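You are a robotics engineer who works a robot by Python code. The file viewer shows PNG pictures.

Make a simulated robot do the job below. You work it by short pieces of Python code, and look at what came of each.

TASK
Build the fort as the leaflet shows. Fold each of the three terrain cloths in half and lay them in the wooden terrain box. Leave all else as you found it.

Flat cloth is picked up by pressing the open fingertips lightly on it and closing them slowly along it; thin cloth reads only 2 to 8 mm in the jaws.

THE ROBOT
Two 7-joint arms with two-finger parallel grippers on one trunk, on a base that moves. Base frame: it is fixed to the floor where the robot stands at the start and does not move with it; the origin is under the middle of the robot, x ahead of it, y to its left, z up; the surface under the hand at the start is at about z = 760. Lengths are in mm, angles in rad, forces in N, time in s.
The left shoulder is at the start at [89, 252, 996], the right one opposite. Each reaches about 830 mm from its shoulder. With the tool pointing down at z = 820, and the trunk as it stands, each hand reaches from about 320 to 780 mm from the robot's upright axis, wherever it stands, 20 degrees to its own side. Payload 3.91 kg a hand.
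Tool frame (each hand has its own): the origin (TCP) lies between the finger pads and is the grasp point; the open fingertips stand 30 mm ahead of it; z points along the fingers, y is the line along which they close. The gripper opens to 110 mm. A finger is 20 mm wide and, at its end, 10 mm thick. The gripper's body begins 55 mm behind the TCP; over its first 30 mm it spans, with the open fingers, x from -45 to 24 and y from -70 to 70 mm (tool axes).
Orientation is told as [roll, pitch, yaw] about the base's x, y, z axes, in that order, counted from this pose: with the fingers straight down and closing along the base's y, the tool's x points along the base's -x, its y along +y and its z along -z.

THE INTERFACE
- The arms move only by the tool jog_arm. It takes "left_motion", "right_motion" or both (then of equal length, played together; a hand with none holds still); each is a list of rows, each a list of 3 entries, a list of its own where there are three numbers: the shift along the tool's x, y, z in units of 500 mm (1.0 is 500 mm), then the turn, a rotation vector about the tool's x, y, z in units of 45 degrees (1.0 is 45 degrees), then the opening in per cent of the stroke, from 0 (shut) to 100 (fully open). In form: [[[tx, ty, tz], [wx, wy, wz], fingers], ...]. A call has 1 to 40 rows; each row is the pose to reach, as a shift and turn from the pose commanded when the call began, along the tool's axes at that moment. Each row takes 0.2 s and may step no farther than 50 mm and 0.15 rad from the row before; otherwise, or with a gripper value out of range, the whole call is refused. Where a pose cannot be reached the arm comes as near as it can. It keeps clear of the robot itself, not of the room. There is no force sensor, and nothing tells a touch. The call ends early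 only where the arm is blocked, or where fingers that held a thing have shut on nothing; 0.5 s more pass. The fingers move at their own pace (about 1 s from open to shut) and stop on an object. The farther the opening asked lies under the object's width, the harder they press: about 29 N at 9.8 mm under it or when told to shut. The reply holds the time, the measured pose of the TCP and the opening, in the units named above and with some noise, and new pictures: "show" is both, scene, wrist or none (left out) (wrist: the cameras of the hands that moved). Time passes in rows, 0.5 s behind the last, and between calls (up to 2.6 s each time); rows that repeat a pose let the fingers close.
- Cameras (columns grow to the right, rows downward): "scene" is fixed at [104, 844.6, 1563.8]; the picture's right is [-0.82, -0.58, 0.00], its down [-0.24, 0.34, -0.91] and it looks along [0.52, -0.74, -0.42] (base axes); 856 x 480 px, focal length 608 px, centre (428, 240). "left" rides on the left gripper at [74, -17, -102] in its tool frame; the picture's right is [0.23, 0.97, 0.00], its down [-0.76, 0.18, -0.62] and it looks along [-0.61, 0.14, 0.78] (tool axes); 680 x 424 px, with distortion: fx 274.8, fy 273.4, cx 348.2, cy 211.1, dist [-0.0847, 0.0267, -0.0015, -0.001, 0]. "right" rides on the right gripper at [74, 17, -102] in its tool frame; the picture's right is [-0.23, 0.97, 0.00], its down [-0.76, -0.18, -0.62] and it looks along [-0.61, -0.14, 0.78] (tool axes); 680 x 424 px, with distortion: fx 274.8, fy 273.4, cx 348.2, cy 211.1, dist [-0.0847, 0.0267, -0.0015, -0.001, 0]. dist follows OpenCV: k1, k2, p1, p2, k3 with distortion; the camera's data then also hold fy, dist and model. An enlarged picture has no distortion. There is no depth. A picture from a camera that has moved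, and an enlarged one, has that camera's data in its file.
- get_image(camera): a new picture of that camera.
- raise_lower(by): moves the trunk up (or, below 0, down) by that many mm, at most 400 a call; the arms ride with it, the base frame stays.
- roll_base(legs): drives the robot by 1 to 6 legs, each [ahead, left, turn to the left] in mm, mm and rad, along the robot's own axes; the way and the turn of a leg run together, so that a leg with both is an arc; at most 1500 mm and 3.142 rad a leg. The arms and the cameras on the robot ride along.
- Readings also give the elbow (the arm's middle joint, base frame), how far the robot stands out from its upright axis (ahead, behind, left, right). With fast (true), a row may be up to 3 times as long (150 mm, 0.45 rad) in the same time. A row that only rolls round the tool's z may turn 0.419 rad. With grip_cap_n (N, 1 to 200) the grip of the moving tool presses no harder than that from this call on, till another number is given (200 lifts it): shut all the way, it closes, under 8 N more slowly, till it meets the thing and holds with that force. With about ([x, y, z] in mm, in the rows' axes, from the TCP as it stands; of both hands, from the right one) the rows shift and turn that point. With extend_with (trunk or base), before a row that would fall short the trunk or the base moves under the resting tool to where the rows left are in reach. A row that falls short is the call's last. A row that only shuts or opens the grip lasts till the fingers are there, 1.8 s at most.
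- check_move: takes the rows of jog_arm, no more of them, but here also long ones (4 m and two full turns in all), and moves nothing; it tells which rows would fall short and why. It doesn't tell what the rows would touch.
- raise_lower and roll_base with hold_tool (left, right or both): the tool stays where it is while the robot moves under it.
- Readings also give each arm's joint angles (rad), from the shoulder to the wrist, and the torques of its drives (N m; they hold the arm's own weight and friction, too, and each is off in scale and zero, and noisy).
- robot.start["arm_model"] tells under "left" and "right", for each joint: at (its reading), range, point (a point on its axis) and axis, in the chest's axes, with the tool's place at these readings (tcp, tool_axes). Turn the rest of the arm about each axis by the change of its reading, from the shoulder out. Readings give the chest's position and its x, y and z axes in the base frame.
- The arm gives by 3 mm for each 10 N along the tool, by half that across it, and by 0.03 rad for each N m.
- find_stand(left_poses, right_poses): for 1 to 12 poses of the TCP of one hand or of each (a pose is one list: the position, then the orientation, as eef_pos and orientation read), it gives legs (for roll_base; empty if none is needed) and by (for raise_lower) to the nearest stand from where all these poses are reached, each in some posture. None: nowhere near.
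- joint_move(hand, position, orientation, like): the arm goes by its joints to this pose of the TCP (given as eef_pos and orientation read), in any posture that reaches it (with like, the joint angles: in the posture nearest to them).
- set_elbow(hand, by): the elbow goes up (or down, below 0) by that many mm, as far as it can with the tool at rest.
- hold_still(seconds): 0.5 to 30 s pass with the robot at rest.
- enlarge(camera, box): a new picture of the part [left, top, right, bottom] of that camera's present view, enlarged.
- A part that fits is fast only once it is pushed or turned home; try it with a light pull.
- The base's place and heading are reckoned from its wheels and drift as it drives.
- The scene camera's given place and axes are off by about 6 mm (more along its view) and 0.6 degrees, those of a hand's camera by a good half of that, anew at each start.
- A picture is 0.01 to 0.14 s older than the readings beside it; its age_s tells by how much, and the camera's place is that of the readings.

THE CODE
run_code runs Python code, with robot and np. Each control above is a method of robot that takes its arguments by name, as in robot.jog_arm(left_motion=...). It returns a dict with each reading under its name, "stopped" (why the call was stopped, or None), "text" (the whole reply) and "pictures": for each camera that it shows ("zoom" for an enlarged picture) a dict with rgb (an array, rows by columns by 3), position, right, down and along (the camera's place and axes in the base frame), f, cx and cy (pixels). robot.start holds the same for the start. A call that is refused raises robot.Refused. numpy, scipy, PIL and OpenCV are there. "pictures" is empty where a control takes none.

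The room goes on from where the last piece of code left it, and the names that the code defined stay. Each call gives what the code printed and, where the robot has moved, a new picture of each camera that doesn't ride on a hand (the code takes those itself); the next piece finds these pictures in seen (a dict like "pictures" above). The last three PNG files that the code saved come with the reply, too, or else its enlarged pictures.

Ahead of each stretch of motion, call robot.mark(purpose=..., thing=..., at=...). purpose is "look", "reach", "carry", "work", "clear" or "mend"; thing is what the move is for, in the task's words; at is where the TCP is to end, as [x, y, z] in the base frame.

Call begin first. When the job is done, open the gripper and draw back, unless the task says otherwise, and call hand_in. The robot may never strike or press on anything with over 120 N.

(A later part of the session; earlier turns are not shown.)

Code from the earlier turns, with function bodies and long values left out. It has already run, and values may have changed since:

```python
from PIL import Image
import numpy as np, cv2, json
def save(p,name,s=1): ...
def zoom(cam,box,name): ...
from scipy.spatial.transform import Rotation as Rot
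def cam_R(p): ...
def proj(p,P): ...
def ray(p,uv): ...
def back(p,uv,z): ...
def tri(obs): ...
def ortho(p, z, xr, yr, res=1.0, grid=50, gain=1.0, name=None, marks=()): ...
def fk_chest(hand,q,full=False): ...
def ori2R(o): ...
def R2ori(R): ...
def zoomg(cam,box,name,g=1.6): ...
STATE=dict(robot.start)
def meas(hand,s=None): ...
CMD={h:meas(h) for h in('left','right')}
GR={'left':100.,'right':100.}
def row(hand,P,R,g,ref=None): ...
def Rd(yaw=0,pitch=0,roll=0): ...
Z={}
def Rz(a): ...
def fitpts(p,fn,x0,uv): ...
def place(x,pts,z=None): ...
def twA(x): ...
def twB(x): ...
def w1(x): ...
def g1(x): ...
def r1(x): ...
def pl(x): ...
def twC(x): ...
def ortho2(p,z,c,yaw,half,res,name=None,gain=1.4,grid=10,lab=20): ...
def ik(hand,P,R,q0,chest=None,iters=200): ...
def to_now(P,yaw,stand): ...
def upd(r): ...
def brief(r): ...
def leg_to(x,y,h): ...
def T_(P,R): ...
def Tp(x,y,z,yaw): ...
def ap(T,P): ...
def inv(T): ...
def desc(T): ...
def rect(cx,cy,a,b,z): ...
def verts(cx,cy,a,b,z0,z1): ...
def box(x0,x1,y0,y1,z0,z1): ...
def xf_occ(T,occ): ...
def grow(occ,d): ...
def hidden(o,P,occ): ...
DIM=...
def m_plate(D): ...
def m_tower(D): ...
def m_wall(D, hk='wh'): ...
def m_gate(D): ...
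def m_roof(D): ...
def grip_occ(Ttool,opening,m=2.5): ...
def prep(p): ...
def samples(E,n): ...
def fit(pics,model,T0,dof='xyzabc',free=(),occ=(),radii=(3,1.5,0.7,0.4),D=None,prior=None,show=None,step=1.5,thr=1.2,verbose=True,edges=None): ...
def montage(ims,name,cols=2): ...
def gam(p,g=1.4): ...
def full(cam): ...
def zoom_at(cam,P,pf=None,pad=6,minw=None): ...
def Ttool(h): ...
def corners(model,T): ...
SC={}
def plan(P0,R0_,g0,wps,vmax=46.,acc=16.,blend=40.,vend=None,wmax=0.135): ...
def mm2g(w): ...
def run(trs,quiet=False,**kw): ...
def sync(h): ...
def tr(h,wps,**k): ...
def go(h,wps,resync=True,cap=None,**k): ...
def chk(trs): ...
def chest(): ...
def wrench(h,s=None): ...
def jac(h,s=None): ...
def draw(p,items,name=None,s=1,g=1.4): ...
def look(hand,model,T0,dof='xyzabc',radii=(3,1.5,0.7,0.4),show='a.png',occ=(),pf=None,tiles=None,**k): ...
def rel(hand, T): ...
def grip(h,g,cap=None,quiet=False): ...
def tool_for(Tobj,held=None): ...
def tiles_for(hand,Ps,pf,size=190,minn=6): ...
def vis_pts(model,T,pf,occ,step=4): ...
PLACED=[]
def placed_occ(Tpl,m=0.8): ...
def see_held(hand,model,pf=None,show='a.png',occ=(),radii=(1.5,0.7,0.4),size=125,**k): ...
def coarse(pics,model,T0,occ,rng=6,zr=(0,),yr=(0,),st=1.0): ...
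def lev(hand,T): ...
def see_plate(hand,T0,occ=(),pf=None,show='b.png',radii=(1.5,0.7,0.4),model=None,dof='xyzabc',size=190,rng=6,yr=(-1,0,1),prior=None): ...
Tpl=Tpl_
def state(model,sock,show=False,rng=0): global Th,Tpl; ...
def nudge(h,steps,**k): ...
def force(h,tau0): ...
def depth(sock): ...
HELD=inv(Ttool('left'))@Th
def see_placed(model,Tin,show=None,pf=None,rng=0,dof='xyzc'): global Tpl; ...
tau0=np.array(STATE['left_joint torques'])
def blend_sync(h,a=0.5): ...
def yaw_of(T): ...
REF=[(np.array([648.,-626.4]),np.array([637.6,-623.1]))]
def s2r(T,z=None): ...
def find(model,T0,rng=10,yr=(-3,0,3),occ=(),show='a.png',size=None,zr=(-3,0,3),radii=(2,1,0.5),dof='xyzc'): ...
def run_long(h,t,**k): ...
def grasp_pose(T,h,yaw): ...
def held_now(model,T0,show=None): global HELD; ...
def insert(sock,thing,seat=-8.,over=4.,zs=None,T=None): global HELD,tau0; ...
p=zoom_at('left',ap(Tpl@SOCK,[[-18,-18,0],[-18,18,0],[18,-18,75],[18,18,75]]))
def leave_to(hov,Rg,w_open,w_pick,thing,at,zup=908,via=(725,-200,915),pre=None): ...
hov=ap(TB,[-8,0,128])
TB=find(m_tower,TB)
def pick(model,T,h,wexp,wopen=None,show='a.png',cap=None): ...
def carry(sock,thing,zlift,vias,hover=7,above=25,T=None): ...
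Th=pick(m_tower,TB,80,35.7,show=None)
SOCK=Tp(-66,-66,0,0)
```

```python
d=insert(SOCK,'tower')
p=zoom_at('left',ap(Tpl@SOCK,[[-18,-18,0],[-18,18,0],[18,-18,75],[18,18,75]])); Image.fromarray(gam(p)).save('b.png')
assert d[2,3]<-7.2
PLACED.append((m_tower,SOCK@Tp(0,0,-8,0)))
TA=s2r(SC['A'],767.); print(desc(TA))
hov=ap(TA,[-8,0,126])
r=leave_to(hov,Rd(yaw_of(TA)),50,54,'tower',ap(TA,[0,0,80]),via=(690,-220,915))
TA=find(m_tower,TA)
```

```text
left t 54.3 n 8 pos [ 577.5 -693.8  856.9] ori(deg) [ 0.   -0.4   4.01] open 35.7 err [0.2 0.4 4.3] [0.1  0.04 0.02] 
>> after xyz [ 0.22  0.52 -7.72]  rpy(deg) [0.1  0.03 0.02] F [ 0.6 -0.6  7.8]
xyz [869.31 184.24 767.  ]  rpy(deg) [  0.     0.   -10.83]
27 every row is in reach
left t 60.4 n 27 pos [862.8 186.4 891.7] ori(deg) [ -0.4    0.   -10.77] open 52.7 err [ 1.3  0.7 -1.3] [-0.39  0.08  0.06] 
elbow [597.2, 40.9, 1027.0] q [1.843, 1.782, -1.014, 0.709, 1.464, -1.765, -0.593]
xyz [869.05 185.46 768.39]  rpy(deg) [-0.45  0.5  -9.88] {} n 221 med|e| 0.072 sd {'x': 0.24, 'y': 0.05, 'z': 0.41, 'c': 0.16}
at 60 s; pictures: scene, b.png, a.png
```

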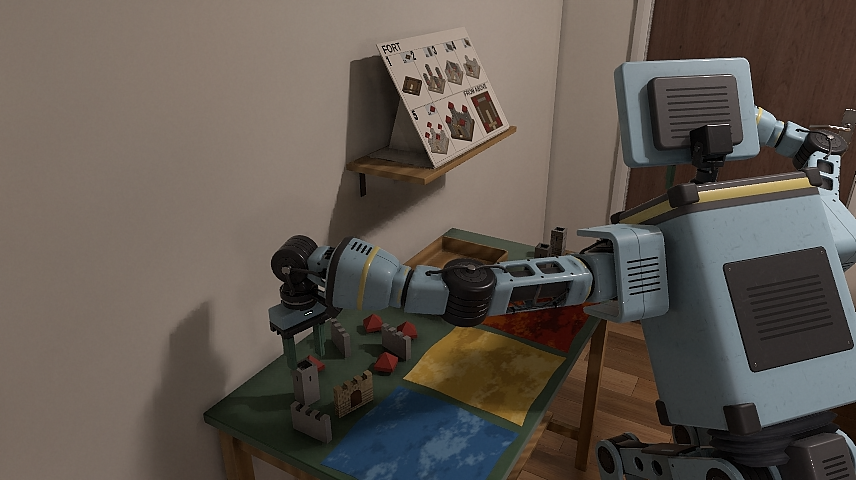

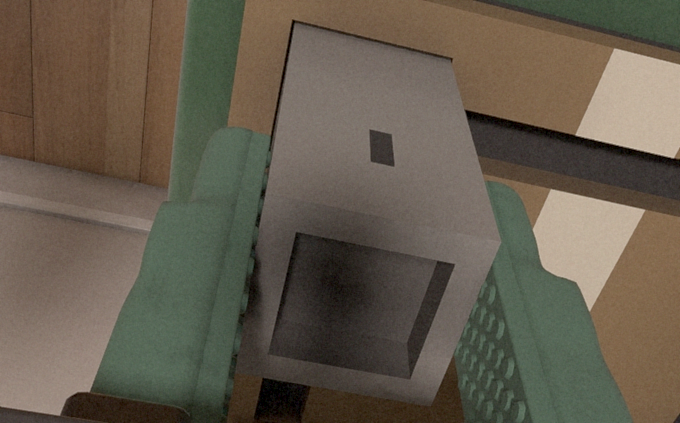

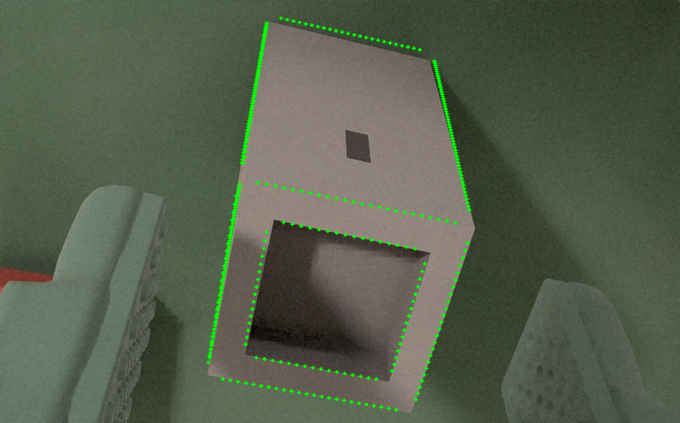

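```python
TA,_=look('left',m_tower,TA,show=None,radii=(2.5,1.2,0.6,0.4))
REF.append((SC['A'][:2,3].copy(),TA[:2,3].copy()))
Th=pick(m_tower,TA,80,35.7,show=None)
SOCK=Tp(-66,66,0,0)
carry(SOCK,'tower',930,[(700,-150,935)])
Tr=state(m_tower,SOCK,show=True,rng=4)
```

```text
xyz [870.74 184.88 767.36]  rpy(deg) [ -0.96  -0.36 -10.83] {} n 289 med|e| 0.028 sd {'x': 0.1, 'y': 0.05, 'z': 0.32, 'a': 0.06, 'b': 0.1, 'c': 0.17}
left t 62.3 n 6 pos [871.5 184.9 846.4] ori(deg) [  0.11   0.29 -10.71] open 35.7 err [ 1.2 -0.4 -0.9] [0.17 0.26 0.12] 
xyz [870.52 185.29 767.08]  rpy(deg) [-6.200e-01  1.000e-02 -1.052e+01] {} n 255 med|e| 0.021 sd {'x': 0.09, 'y': 0.07, 'z': 0.21, 'a': 0.06, 'b': 0.09, 'c': 0.24}
>> in tool xyz [-6.400e-01  5.000e-02 -7.933e+01]  rpy(deg) [-0.74 -0.27  0.19]
24 every row is in reach
left t 67.5 n 24 pos [ 568.9 -562.8  868.2] ori(deg) [0.69 0.   3.38] open 35.7 err [-1.5 -0.3 -2.4] [ 0.17 -0.23 -0.18] 
elbow [749.0, -317.0, 1019.9] q [2.262, 0.524, -1.433, 2.149, 1.719, -1.691, 2.354]
xyz [ 567.97 -562.05  789.09]  rpy(deg) [-0.28 -0.2   3.3 ] {} n 228 med|e| 0.034 sd {'x': 0.1, 'y': 0.12, 'z': 0.21, 'a': 0.09, 'b': 0.09, 'c': 0.22}
xyz [ 639.75 -622.9   784.47]  rpy(deg) [-0.11 -0.29  3.81] {} n 543 med|e| 0.019 sd {'x': 0.07, 'y': 0.07, 'z': 0.2, 'a': 0.13, 'b': 0.16, 'c': 0.04}
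>> in tool xyz [ -0.88  -0.15 -79.11]  rpy(deg) [-0.97 -0.2  -0.08]
>> in socket xyz [-1.54 -0.52  5.08]  rpy(deg) [-0.17  0.09 -0.51] | torques [14.33, 0.29, 8.09, -0.59, -0.08, 0.07, -0.05]
at 68 s; pictures: scene, a.png, b.png
```

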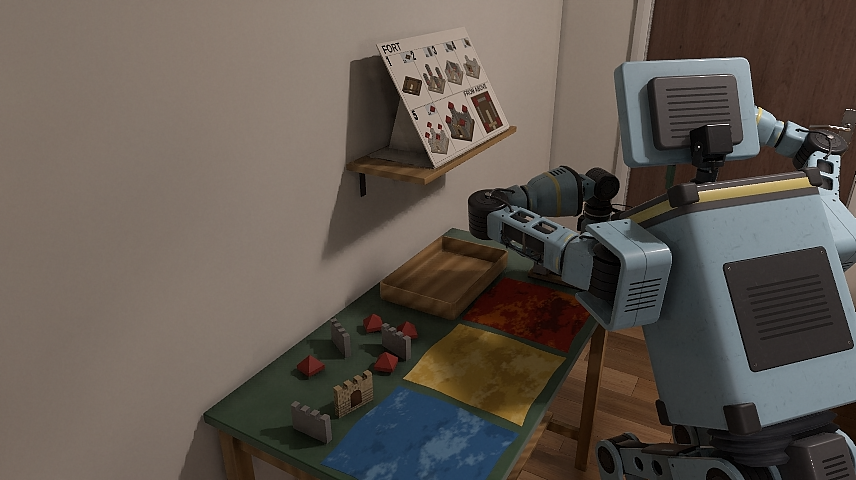

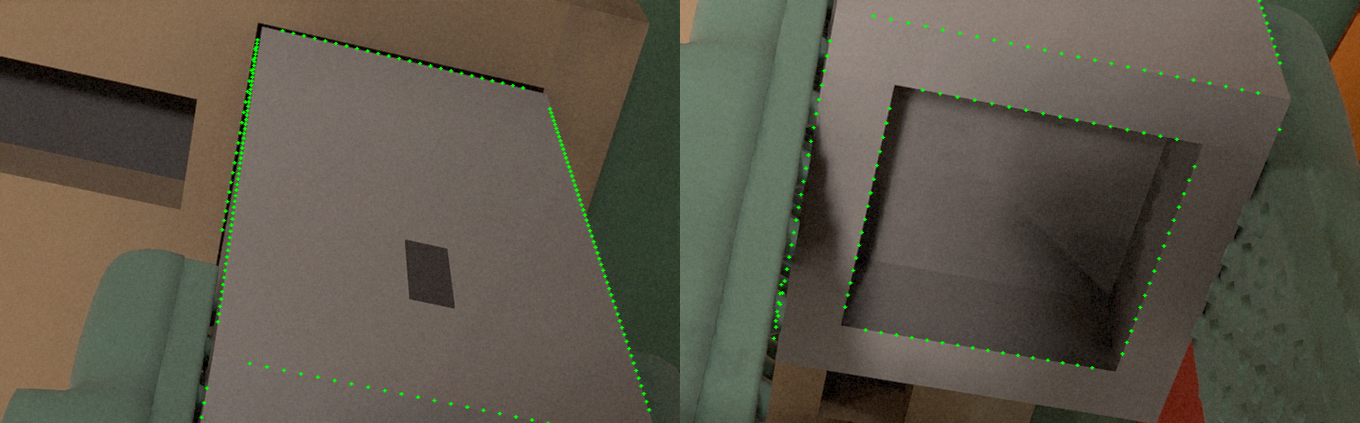

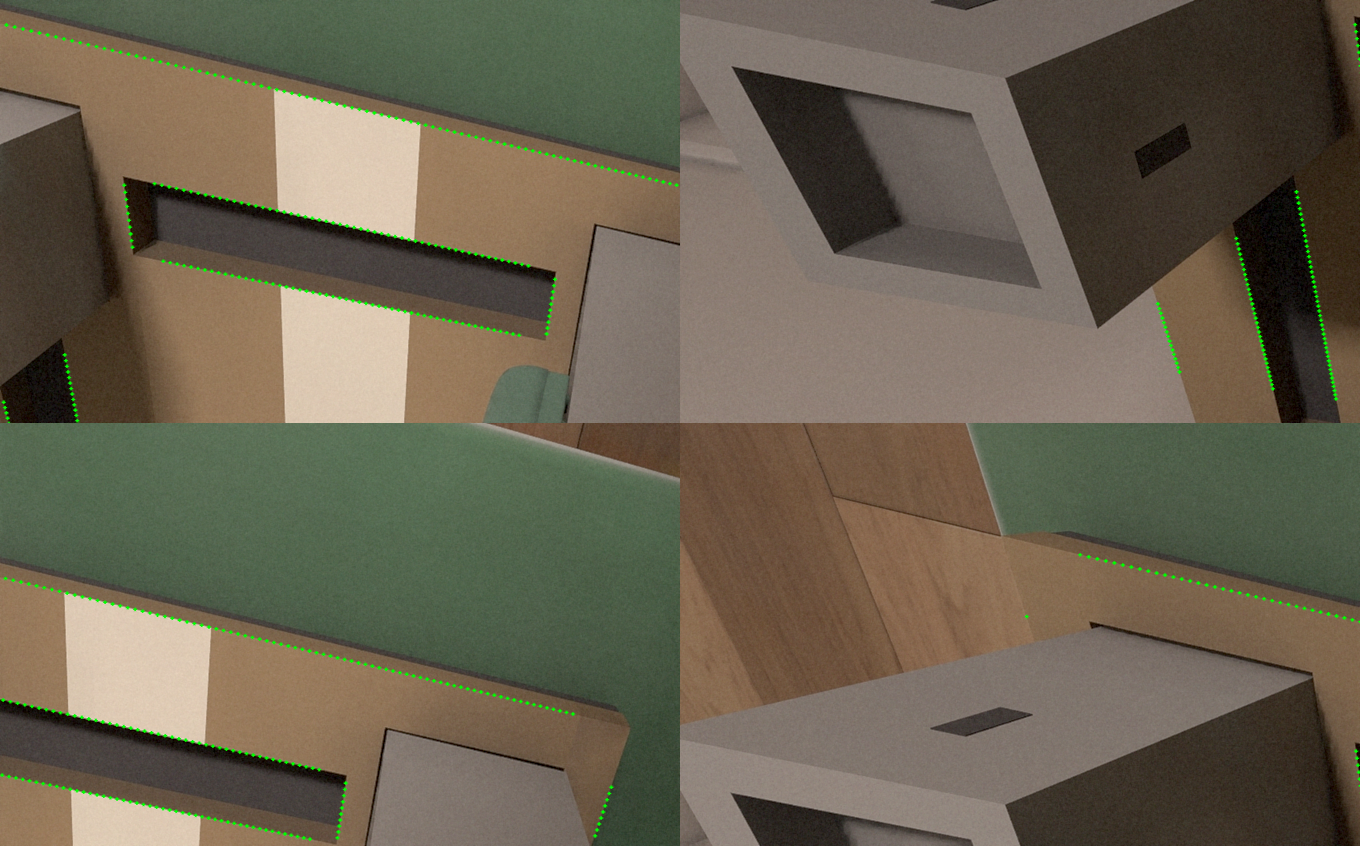

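```python
def avgT(A,B,w=0.5):
    return T_(A[:3,3]*(1-w)+B[:3,3]*w,Rot.from_rotvec(w*Rot.from_matrix(B[:3,:3]@A[:3,:3].T).as_rotvec()).as_matrix()@A[:3,:3])
Th=avgT(Th,Ttool('left')@HELD)
d=insert(SOCK,'tower')
p=zoom_at('left',ap(Tpl@SOCK,[[-18,-18,0],[-18,18,0],[18,-18,75],[18,18,75]])); Image.fromarray(gam(p)).save('b.png')
assert d[2,3]<-7.2
PLACED.append((m_tower,SOCK@Tp(0,0,-8,0)))
TW=s2r(SC['W2'],767.); print(desc(TW))
hov=ap(TW,[-6,0,100])
r=leave_to(hov,Rd(yaw_of(TW)),50,36,'wall',ap(TW,[0,0,55]),via=(700,-200,915),pre=(hov[0]-40,hov[1]-20,895))
TW=find(m_wall,TW)
TW,_=look('left',m_wall,TW,show='a.png',radii=(2,1.0,0.6,0.4),prior={'a':1,'b':1})
```

```text
left t 69.3 n 8 pos [ 570.  -562.   855.7] ori(deg) [0.52 0.   3.44] open 35.7 err [-0.3  0.4  4.5] [-0.23  0.04 -0.32] 
>> after xyz [-0.33  0.09 -7.53]  rpy(deg) [-0.23  0.05 -0.32] F [ 0.6  1.3 12.9]
xyz [930.98  13.26 767.  ]  rpy(deg) [  0.     0.   -26.33]
22 every row is in reach
left t 74.3 n 22 pos [925.6  16.3 865.4] ori(deg) [ -0.11  -0.11 -26.18] open 37.8 err [-0.   0.4 -1.6] [-0.15 -0.05  0.15] 
elbow [621.1, 26.0, 1009.0] q [1.969, 1.691, -1.185, 1.159, 1.536, -1.726, -0.326]
xyz [930.94  15.96 768.27]  rpy(deg) [ -0.45   0.5  -26.2 ] {} n 241 med|e| 0.060 sd {'x': 0.17, 'y': 0.06, 'z': 0.32, 'c': 0.08}
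xyz [931.8   15.56 767.5 ]  rpy(deg) [ -0.74  -0.11 -26.3 ] {} n 266 med|e| 0.022 sd {'x': 0.22, 'y': 0.09, 'z': 0.25, 'a': 0.11, 'b': 0.15, 'c': 0.06}
at 74 s; pictures: scene, b.png, a.png
```

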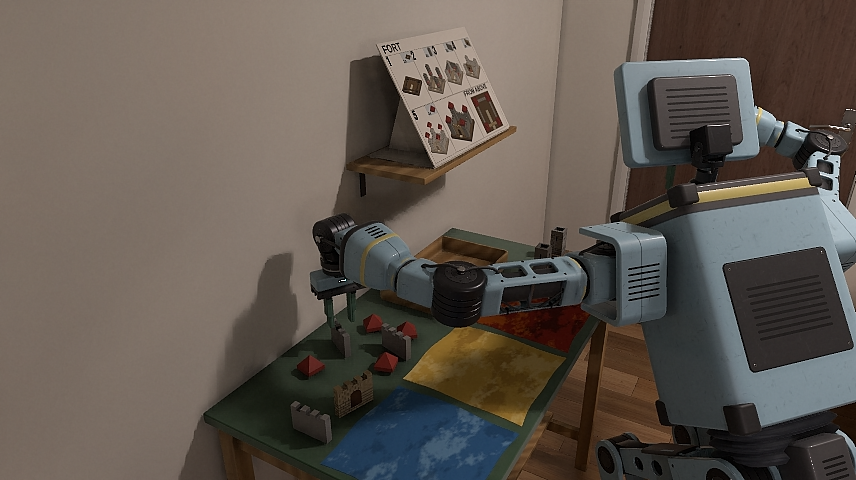

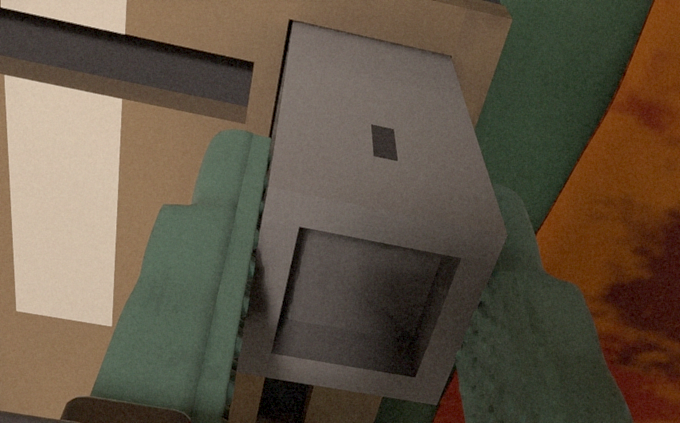

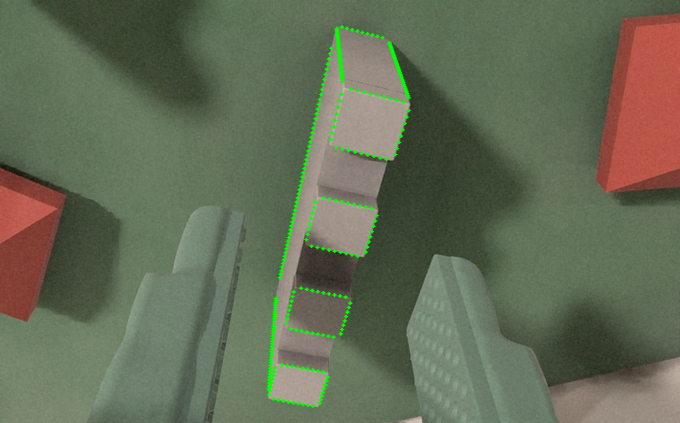

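```python
REF.append((SC['W2'][:2,3].copy(),TW[:2,3].copy()))
Th=pick(m_wall,TW,54,13.7,show='c.png')
HELD0=HELD.copy()
SOCK=Tp(66,0,0,-np.pi/2)
def carry_wall(sock,thing,via=(720,-200,935),zl=885):
    Pp,Rp=tool_for(Tpl@sock@Tp(0,0,6,0)); P0=CMD['left'][0]
    ztop=tool_for(Tpl@sock@Tp(0,0,92,0))[0]
    near=ztop+np.array([0,40,0])
    wps=[([P0[0],P0[1],zl],CMD['left'][1],None),(via,None,None),(near,Rp,None),(ztop,Rp,None),(Pp,None,None)]
    t=tr('left',wps,blend=[25,120,20,10])
    c=chk({'left':t}); print(len(t),c); assert c.startswith('every')
    robot.mark(purpose='carry',thing=thing,at=Pp.tolist())
    return t
t=carry_wall(SOCK,'wall')
for P,R,g in t[-10:]: print(P.round(1),np.degrees(R2ori(R)).round(1))
```

```text
left t 76.2 n 6 pos [932.   15.1 820.8] ori(deg) [  0.11   0.29 -26.59] open 13.9 err [ 0.4 -0.2 -0.7] [ 0.23  0.21 -0.29] 
xyz [932.65  15.95 767.85]  rpy(deg) [ -0.27  -0.24 -26.42] {} n 153 med|e| 0.023 sd {'x': 0.12, 'y': 0.12, 'z': 0.39, 'a': 0.12, 'b': 0.19, 'c': 0.23}
>> in tool xyz [  0.47   0.94 -52.95]  rpy(deg) [-0.39 -0.52  0.17]
22 every row is in reach
[ 711.9 -387.3  932.4] [  0.5   0.2 -69.6]
[ 709.9 -433.1  931.8] [  0.6   0.3 -73.6]
[ 707.9 -478.9  931.1] [  0.6   0.3 -77.6]
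[ 705.9 -524.7  930.5] [  0.6   0.4 -81.6]
[ 704.  -570.5  929.9] [  0.7   0.4 -85.7]
[ 703.6 -614.6  928.3] [  0.7   0.4 -86.3]
[ 703.7 -618.4  893.8] [  0.7   0.4 -86.3]
[ 703.9 -618.5  867.6] [  0.7   0.4 -86.3]
[ 704.  -618.5  850.9] [  0.7   0.4 -86.3]
[ 704.  -618.5  843.7] [  0.7   0.4 -86.3]
at 76 s; pictures: scene, c.png
```

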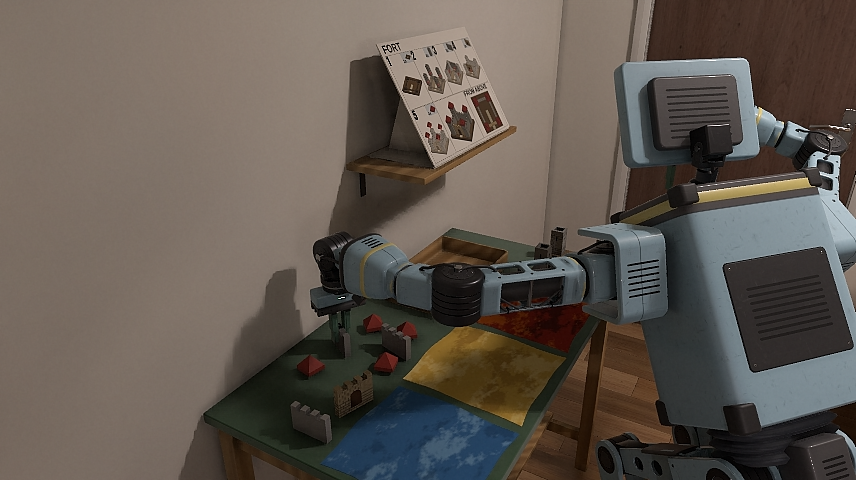

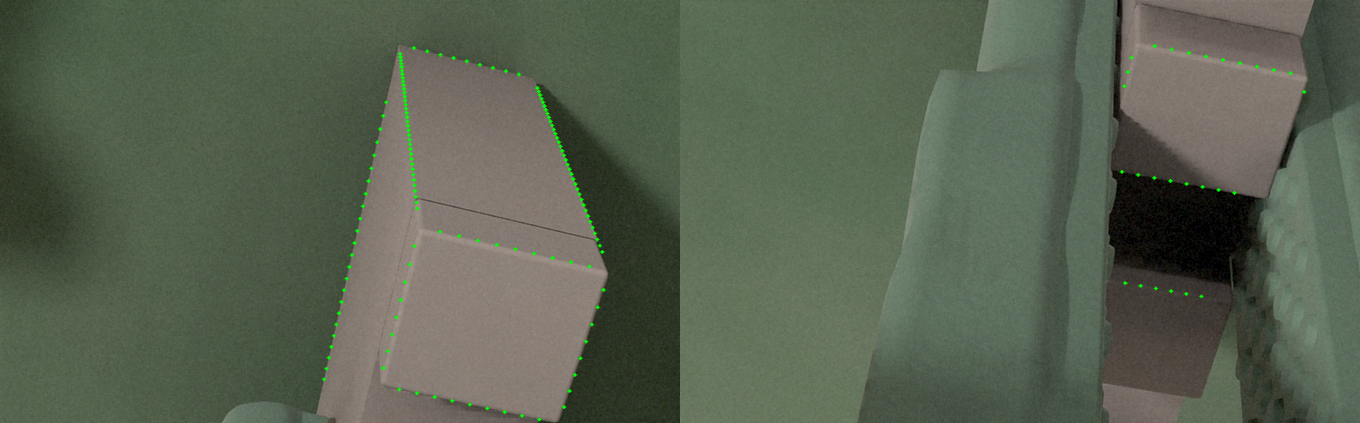

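```python
def carry_wall(sock,thing,via=(720,-200,930),zl=885,side=(0,40,4)):
    Pp,Rp=tool_for(Tpl@sock@Tp(0,0,84,0)); P0=CMD['left'][0]
    wps=[([P0[0],P0[1],zl],CMD['left'][1],None),(via,None,None),(Pp+np.array(side),Rp,None),(Pp,Rp,None)]
    t=tr('left',wps,blend=[25,120,20])
    c=chk({'left':t}); print(len(t),c); assert c.startswith('every')
    robot.mark(purpose='carry',thing=thing,at=tool_for(Tpl@sock@Tp(0,0,-8,0))[0].tolist())
    r=run({'left':t}); blend_sync('left',0.5); print('elbow',STATE['left_elbow'],'q',STATE['left_joint angles'])
carry_wall(SOCK,'wall')
Tr=state(m_wall,SOCK,show=True,rng=6)
```

```text
21 every row is in reach
left t 80.8 n 21 pos [ 702.2 -618.8  920.1] ori(deg) [  0.52   0.69 -86.52] open 13.7 err [-1.4 -0.4 -1.6] [ 0.26  0.18 -0.17] 
elbow [744.0, -322.0, 1045.0] q [2.335, 0.501, -1.429, 1.635, 1.703, -1.784, 0.304]
xyz [ 703.89 -618.06  867.  ]  rpy(deg) [  0.1    0.13 -86.48] {} n 162 med|e| 0.017 sd {'x': 0.1, 'y': 0.13, 'z': 0.34, 'a': 0.16, 'b': 0.12, 'c': 0.19}
xyz [ 641.62 -620.01  785.15]  rpy(deg) [0.23 0.38 3.71] {} n 590 med|e| 0.028 sd {'x': 0.04, 'y': 0.03, 'z': 0.14, 'a': 0.1, 'b': 0.1, 'c': 0.04}
>> in tool xyz [ -0.     1.25 -53.12]  rpy(deg) [-0.41 -0.56  0.04]
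>> in socket xyz [ 1.75 -4.28 82.27]  rpy(deg) [ 0.48 -0.1  -0.2 ] | torques [18.27, 0.56, 9.36, -0.25, -0.02, -0.08, -0.04]
at 81 s; pictures: scene, a.png, b.png
```

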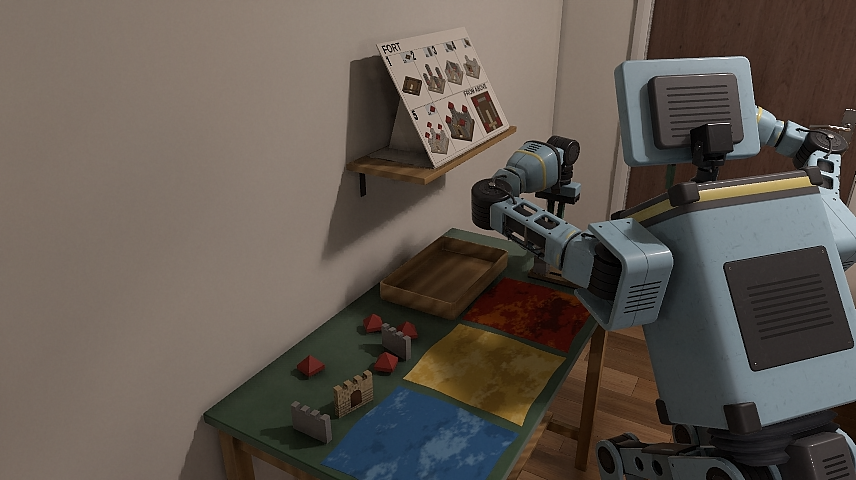

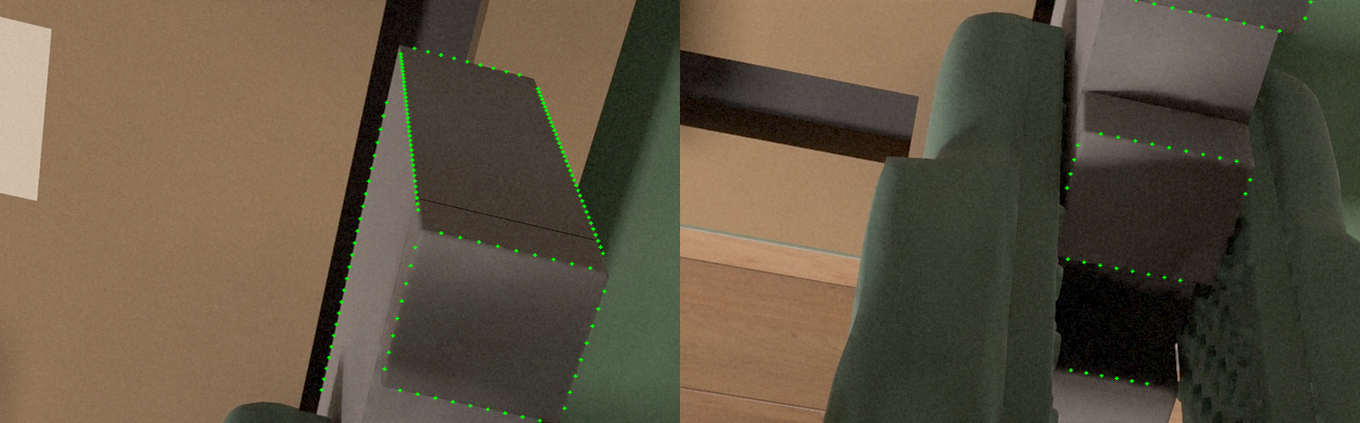

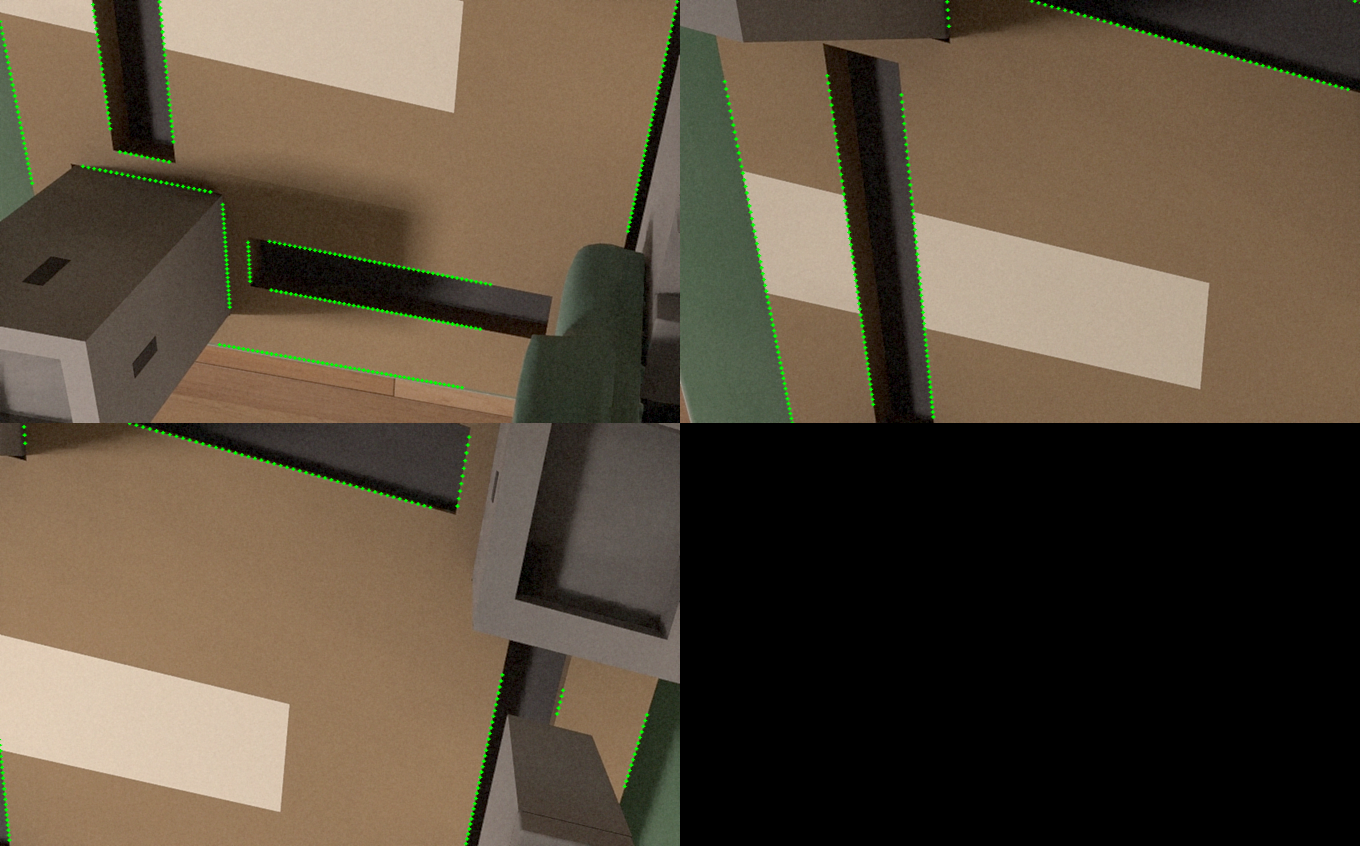

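```python
def lower_wall(sock,model,thing,z=5.):
    global HELD,Tpl,Th
    HELD=avgT(HELD0,inv(Ttool('left'))@Th)
    Pp,Rp=tool_for(Tpl@sock@Tp(0,0,z,0)); Pa,_=tool_for(Tpl@sock@Tp(0,0,74,0))
    robot.mark(purpose='carry',thing=thing,at=Pp.tolist())
    r=run({'left':tr('left',[(Pa,Rp,None),(Pp,Rp,None)],vmax=25,acc=8,vend=6,blend=2)}); blend_sync('left',0.5)
    Th=Ttool('left')@HELD
    Tpl=see_plate('left',Tpl,xf_occ(Th,grow(model(DIM)[1],1.5)),rng=2,yr=(0,))
    print('>> in socket',desc(inv(Tpl@sock)@Th))
    save(full('left'),'L.png',1.5)
lower_wall(SOCK,m_wall,'wall')
```

```text
left t 82.5 n 7 pos [ 706.5 -616.1  841.9] ori(deg) [ -0.23   0.69 -86.4 ] open 13.7 err [ 0.1  0.2 -0.8] [-0.1   0.24 -0.01] 
xyz [ 642.28 -620.77  785.15]  rpy(deg) [0.28 0.27 3.75] {} n 351 med|e| 0.036 sd {'x': 0.07, 'y': 0.04, 'z': 0.1, 'a': 0.09, 'b': 0.08, 'c': 0.05}
>> in socket xyz [-0.88 -0.74  4.01]  rpy(deg) [-0.36 -0.13 -0.05]
at 83 s; pictures: scene, b.png, L.png
```

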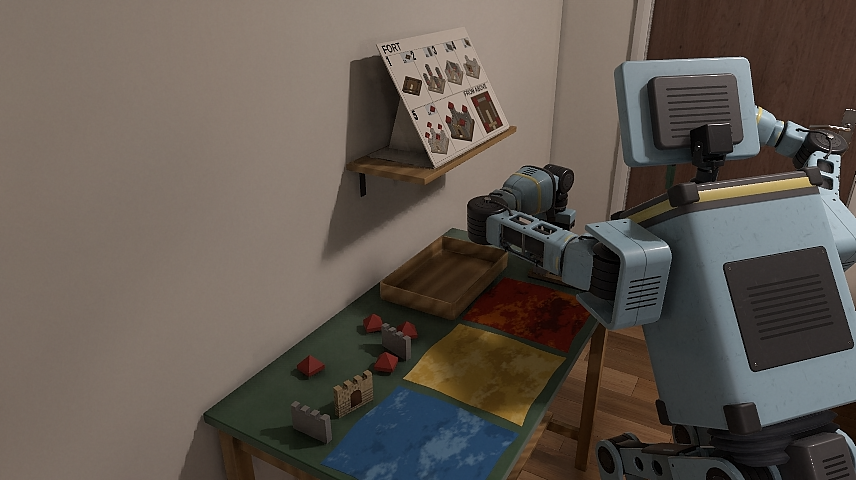

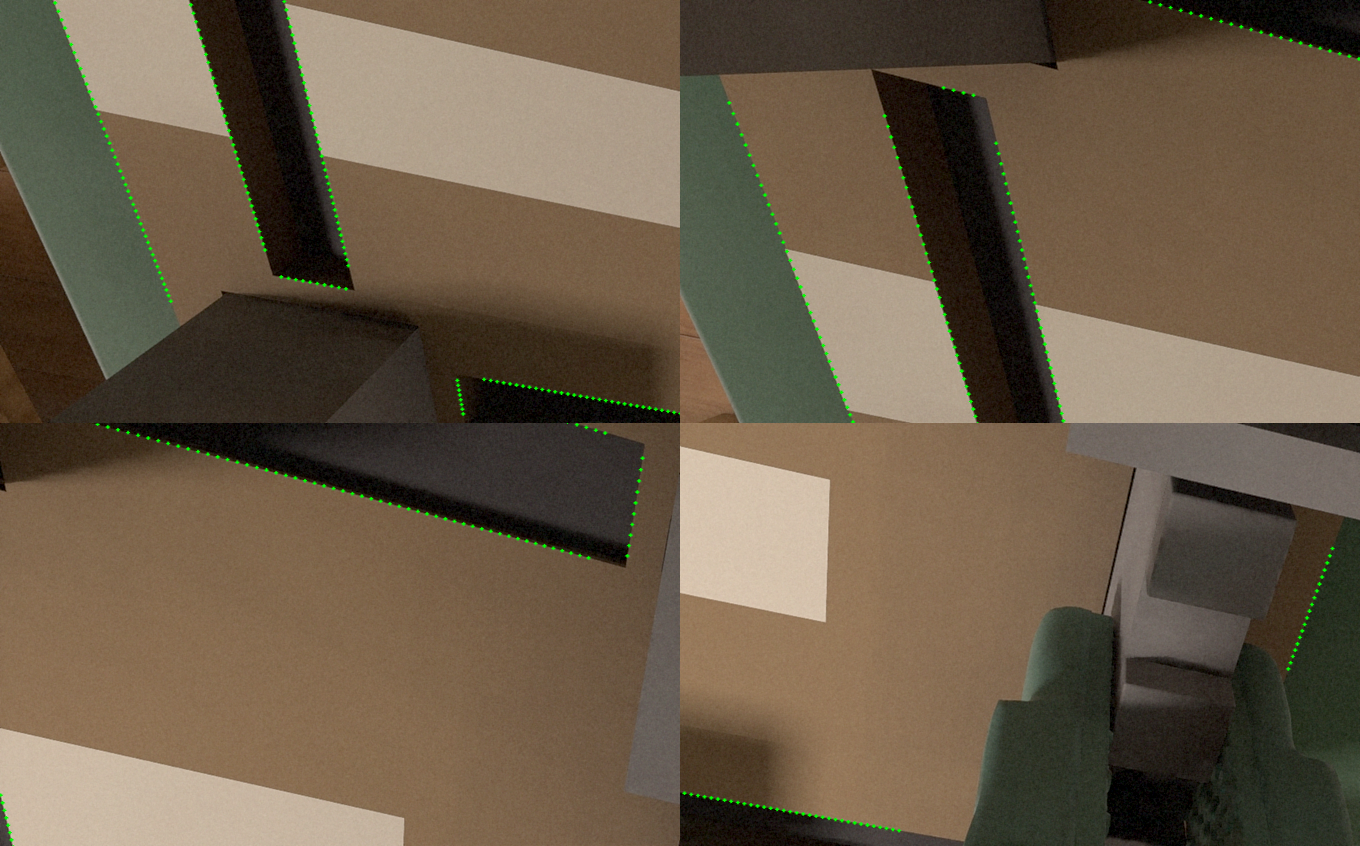

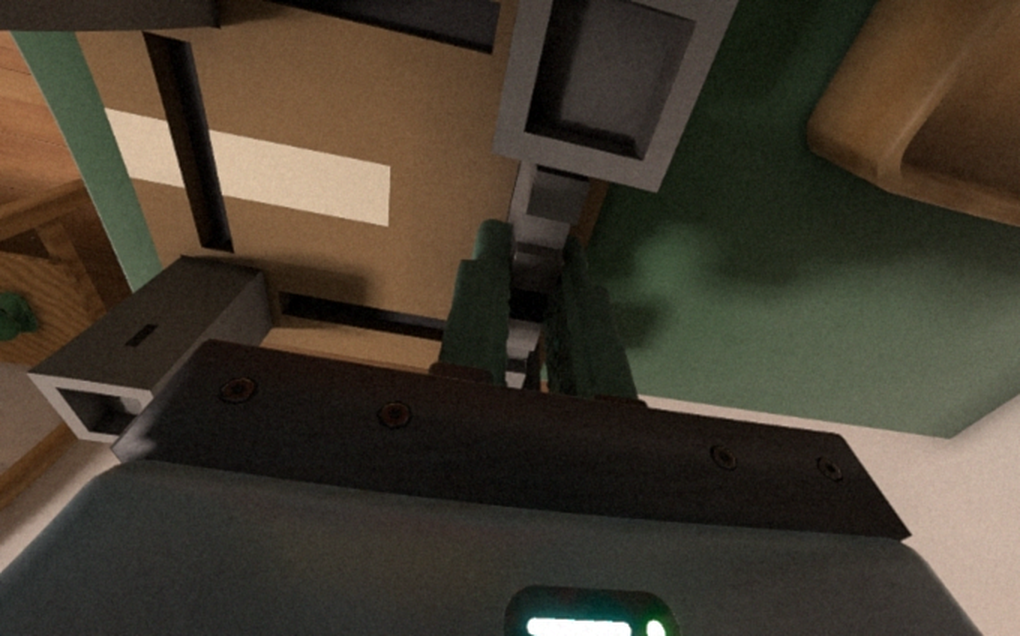

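```python
Th=Th@Tp(0,0.3,0,0)
d=insert(SOCK,'wall')
save(full('left'),'L.png',1.5)
```

```text
left t 84.3 n 8 pos [ 706.  -616.8  830. ] ori(deg) [  0.29   0.8  -86.4 ] open 13.7 err [-0.6  0.2  4.1] [-0.   -0.16 -0.05] 
>> after xyz [-0.26 -0.45 -7.87]  rpy(deg) [ 0.16 -0.01 -0.05] F [-0.1  1.9 10.3]
at 84 s; pictures: scene, L.png
```

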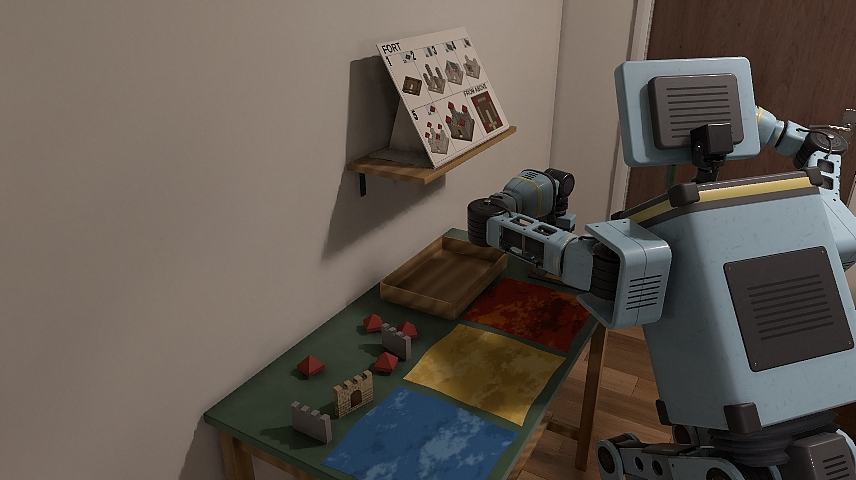

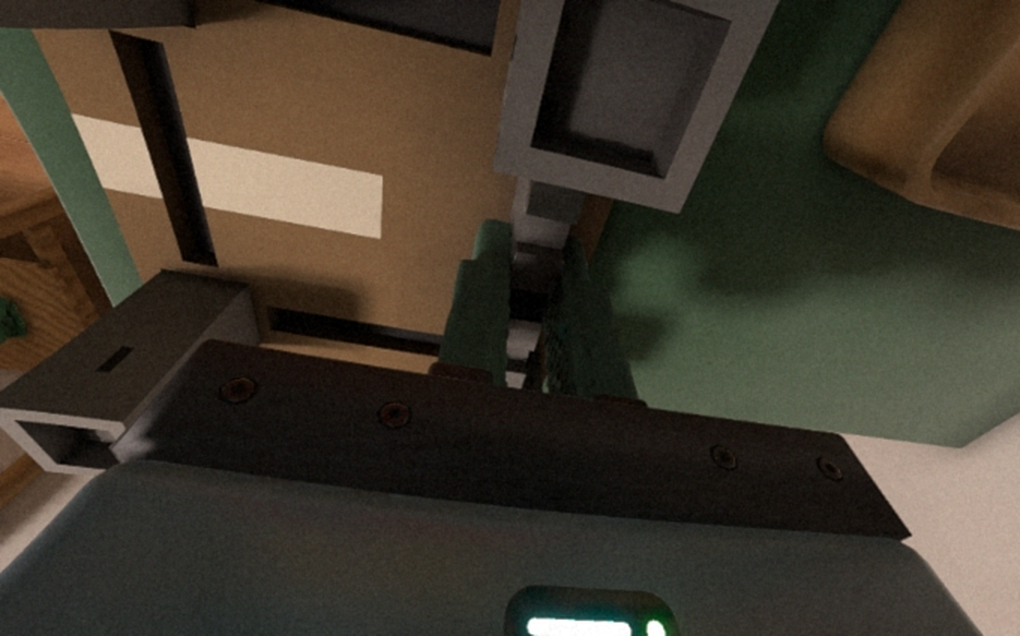

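```python
PLACED.append((m_wall,SOCK@Tp(0,0,-8,0)))
def find2(model,T0,**k):
    T=find(model,T0,show=None,**k)
    T,_=look('left',model,T,show='a.png',radii=(2,1.0,0.6,0.4),prior={'a':1,'b':1}); return T
TW=s2r(SC['W3'],767.5); print(desc(TW))
hov=ap(TW,[-6,0,98])
r=leave_to(hov,Rd(yaw_of(TW)),34,34,'wall',ap(TW,[0,0,54]),zup=912,via=(730,-250,918),pre=(hov[0]-25,hov[1]-25,890))
TW=find2(m_wall,TW)
```

```text
xyz [817.09 -42.02 767.5 ]  rpy(deg) [  0.     0.   -11.79]
21 every row is in reach
left t 89.2 n 21 pos [811.5 -40.1 865.7] ori(deg) [  0.11   0.06 -11.86] open 33.6 err [0.3 0.7 0.2] [ 0.12  0.03 -0.07] 
elbow [527.0, 74.0, 1023.0] q [2.03, 2.011, -1.299, 1.815, 1.669, -1.669, 0.269]
xyz [816.49 -41.89 767.53]  rpy(deg) [ -0.45   0.5  -11.74] {} n 273 med|e| 0.035 sd {'x': 0.13, 'y': 0.03, 'z': 0.27, 'c': 0.06}
xyz [816.97 -42.01 767.2 ]  rpy(deg) [ -0.57   0.13 -11.78] {} n 276 med|e| 0.027 sd {'x': 0.25, 'y': 0.05, 'z': 0.27, 'a': 0.09, 'b': 0.17, 'c': 0.06}
at 89 s; pictures: scene, a.png
```

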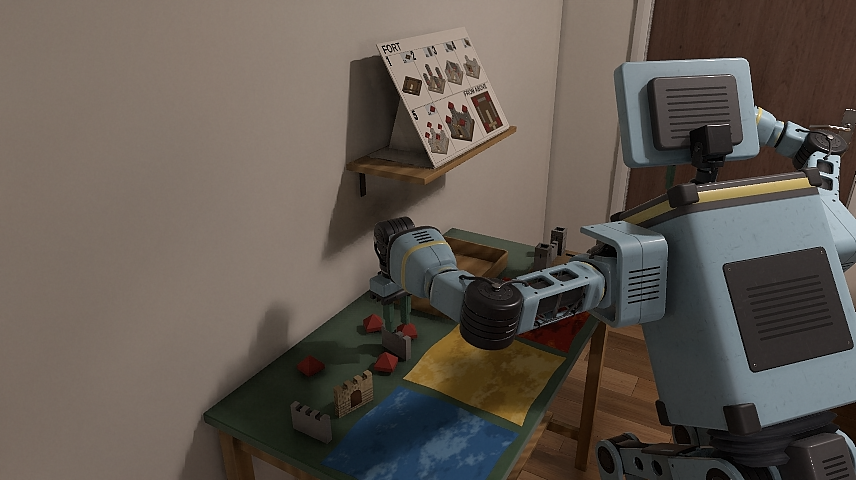

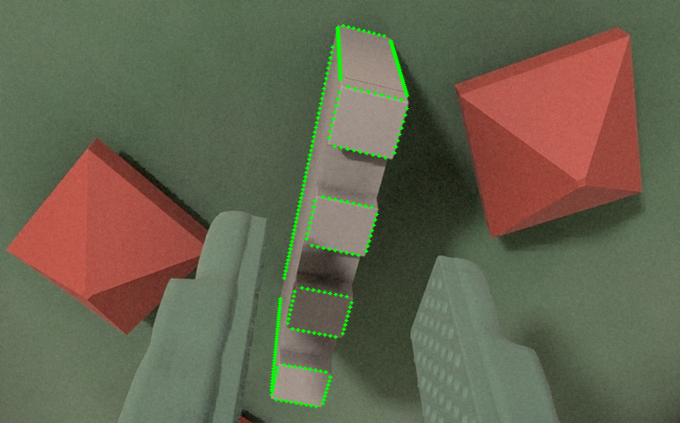

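```python
REF.append((SC['W3'][:2,3].copy(),TW[:2,3].copy()))
# roofs from the scene camera (all free to see before)
def roof_scene(p,apex_uv):
    a=back(p,[apex_uv],805)[0]; best=None
    T=coarse([p],m_roof,Tp(a[0],a[1],770,0),[],rng=2,yr=np.arange(0,90,3.),st=1.0)
    T,_=fit([p],m_roof,T,'xyc',radii=(2,1,0.6)); return T
SC['R2']=roof_scene(Z['b'],(499,53)); SC['R3']=roof_scene(Z['d'],(375,278))
pr4=robot.enlarge(camera='scene',box=[260,330,402,410])['pictures']['zoom']
a=proj(pr4,[921.6,119.4,802]); print(a); SC['R4']=roof_scene(pr4,a)
montage([draw(Z['b'],[(m_roof,SC[k]) for k in('R1','R2','R3','R4')]),draw(pr4,[(m_roof,SC[k]) for k in('R1','R2','R3','R4')])],'c.png')
T=find(m_roof,s2r(SC['R1'],775.5),show=None,rng=5)
Th=pick(m_wall,TW,54,13.7,show=None); HELD0=HELD.copy()
SOCK=Tp(0,-66,0,0)
Tpl=Tp(638.7,-623.1,784.7,np.radians(3.78))
carry_wall(SOCK,'wall',via=(700,-250,932))
Tr=state(m_wall,SOCK,show=True,rng=4)
```

```text
xyz [914.56 -80.04 770.  ]  rpy(deg) [ 0.    0.   52.43] {} n 211 med|e| 0.090 sd {'x': 0.09, 'y': 0.08, 'c': 0.29}
xyz [830.27 -99.64 770.  ]  rpy(deg) [ 0.  0. 47.] {} n 185 med|e| 0.039 sd {'x': 0.07, 'y': 0.06, 'c': 0.22}
[301.06709265 149.02957965]
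xyz [919.04 122.29 770.  ]  rpy(deg) [ 0.    0.   82.99] {} n 216 med|e| 0.072 sd {'x': 0.06, 'y': 0.06, 'c': 0.18}
xyz [800.25  17.61 773.35]  rpy(deg) [ -0.66  -0.11 -69.58] {} n 263 med|e| 0.029 sd {'x': 0.08, 'y': 0.07, 'z': 0.24, 'c': 0.1}
left t 91.0 n 6 pos [817.2 -43.3 821.8] ori(deg) [  0.     0.   -11.86] open 13.7 err [ 0.2 -0.8  0.6] [ 0.    0.   -0.08] 
xyz [817.39 -42.   767.29]  rpy(deg) [-1.000e-02  3.000e-02 -1.185e+01] {} n 160 med|e| 0.024 sd {'x': 0.13, 'y': 0.11, 'z': 0.29, 'a': 0.11, 'b': 0.15, 'c': 0.23}
>> in tool xyz [ -0.09   1.31 -54.51]  rpy(deg) [-0.01  0.03  0.01]
20 every row is in reach
left t 95.5 n 20 pos [ 643.4 -690.5  923.2] ori(deg) [ 0.29 -0.11  3.78] open 13.7 err [ 0.2 -0.2 -0. ] [ 0.28 -0.06  0.02] 
elbow [715.0, -398.0, 1048.1] q [2.349, 0.257, -1.417, 1.484, 1.7, -1.777, 1.977]
xyz [ 643.57 -689.31  868.75]  rpy(deg) [ 0.19 -0.09  3.95] {} n 161 med|e| 0.019 sd {'x': 0.13, 'y': 0.11, 'z': 0.25, 'a': 0.13, 'b': 0.14, 'c': 0.21}
xyz [ 638.99 -622.8   784.66]  rpy(deg) [-0.21  0.15  3.76] {} n 713 med|e| 0.027 sd {'x': 0.03, 'y': 0.03, 'z': 0.16, 'a': 0.11, 'b': 0.08, 'c': 0.03}
>> in tool xyz [  0.14   0.9  -54.45]  rpy(deg) [-0.1   0.03  0.17]
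>> in socket xyz [-1.000e-02 -9.800e-01  8.385e+01]  rpy(deg) [ 0.39 -0.24  0.19] | torques [18.21, 1.17, 9.02, -0.16, -0.02, 0.03, -0.03]
at 95 s; pictures: scene, c.png, a.png, b.png
```

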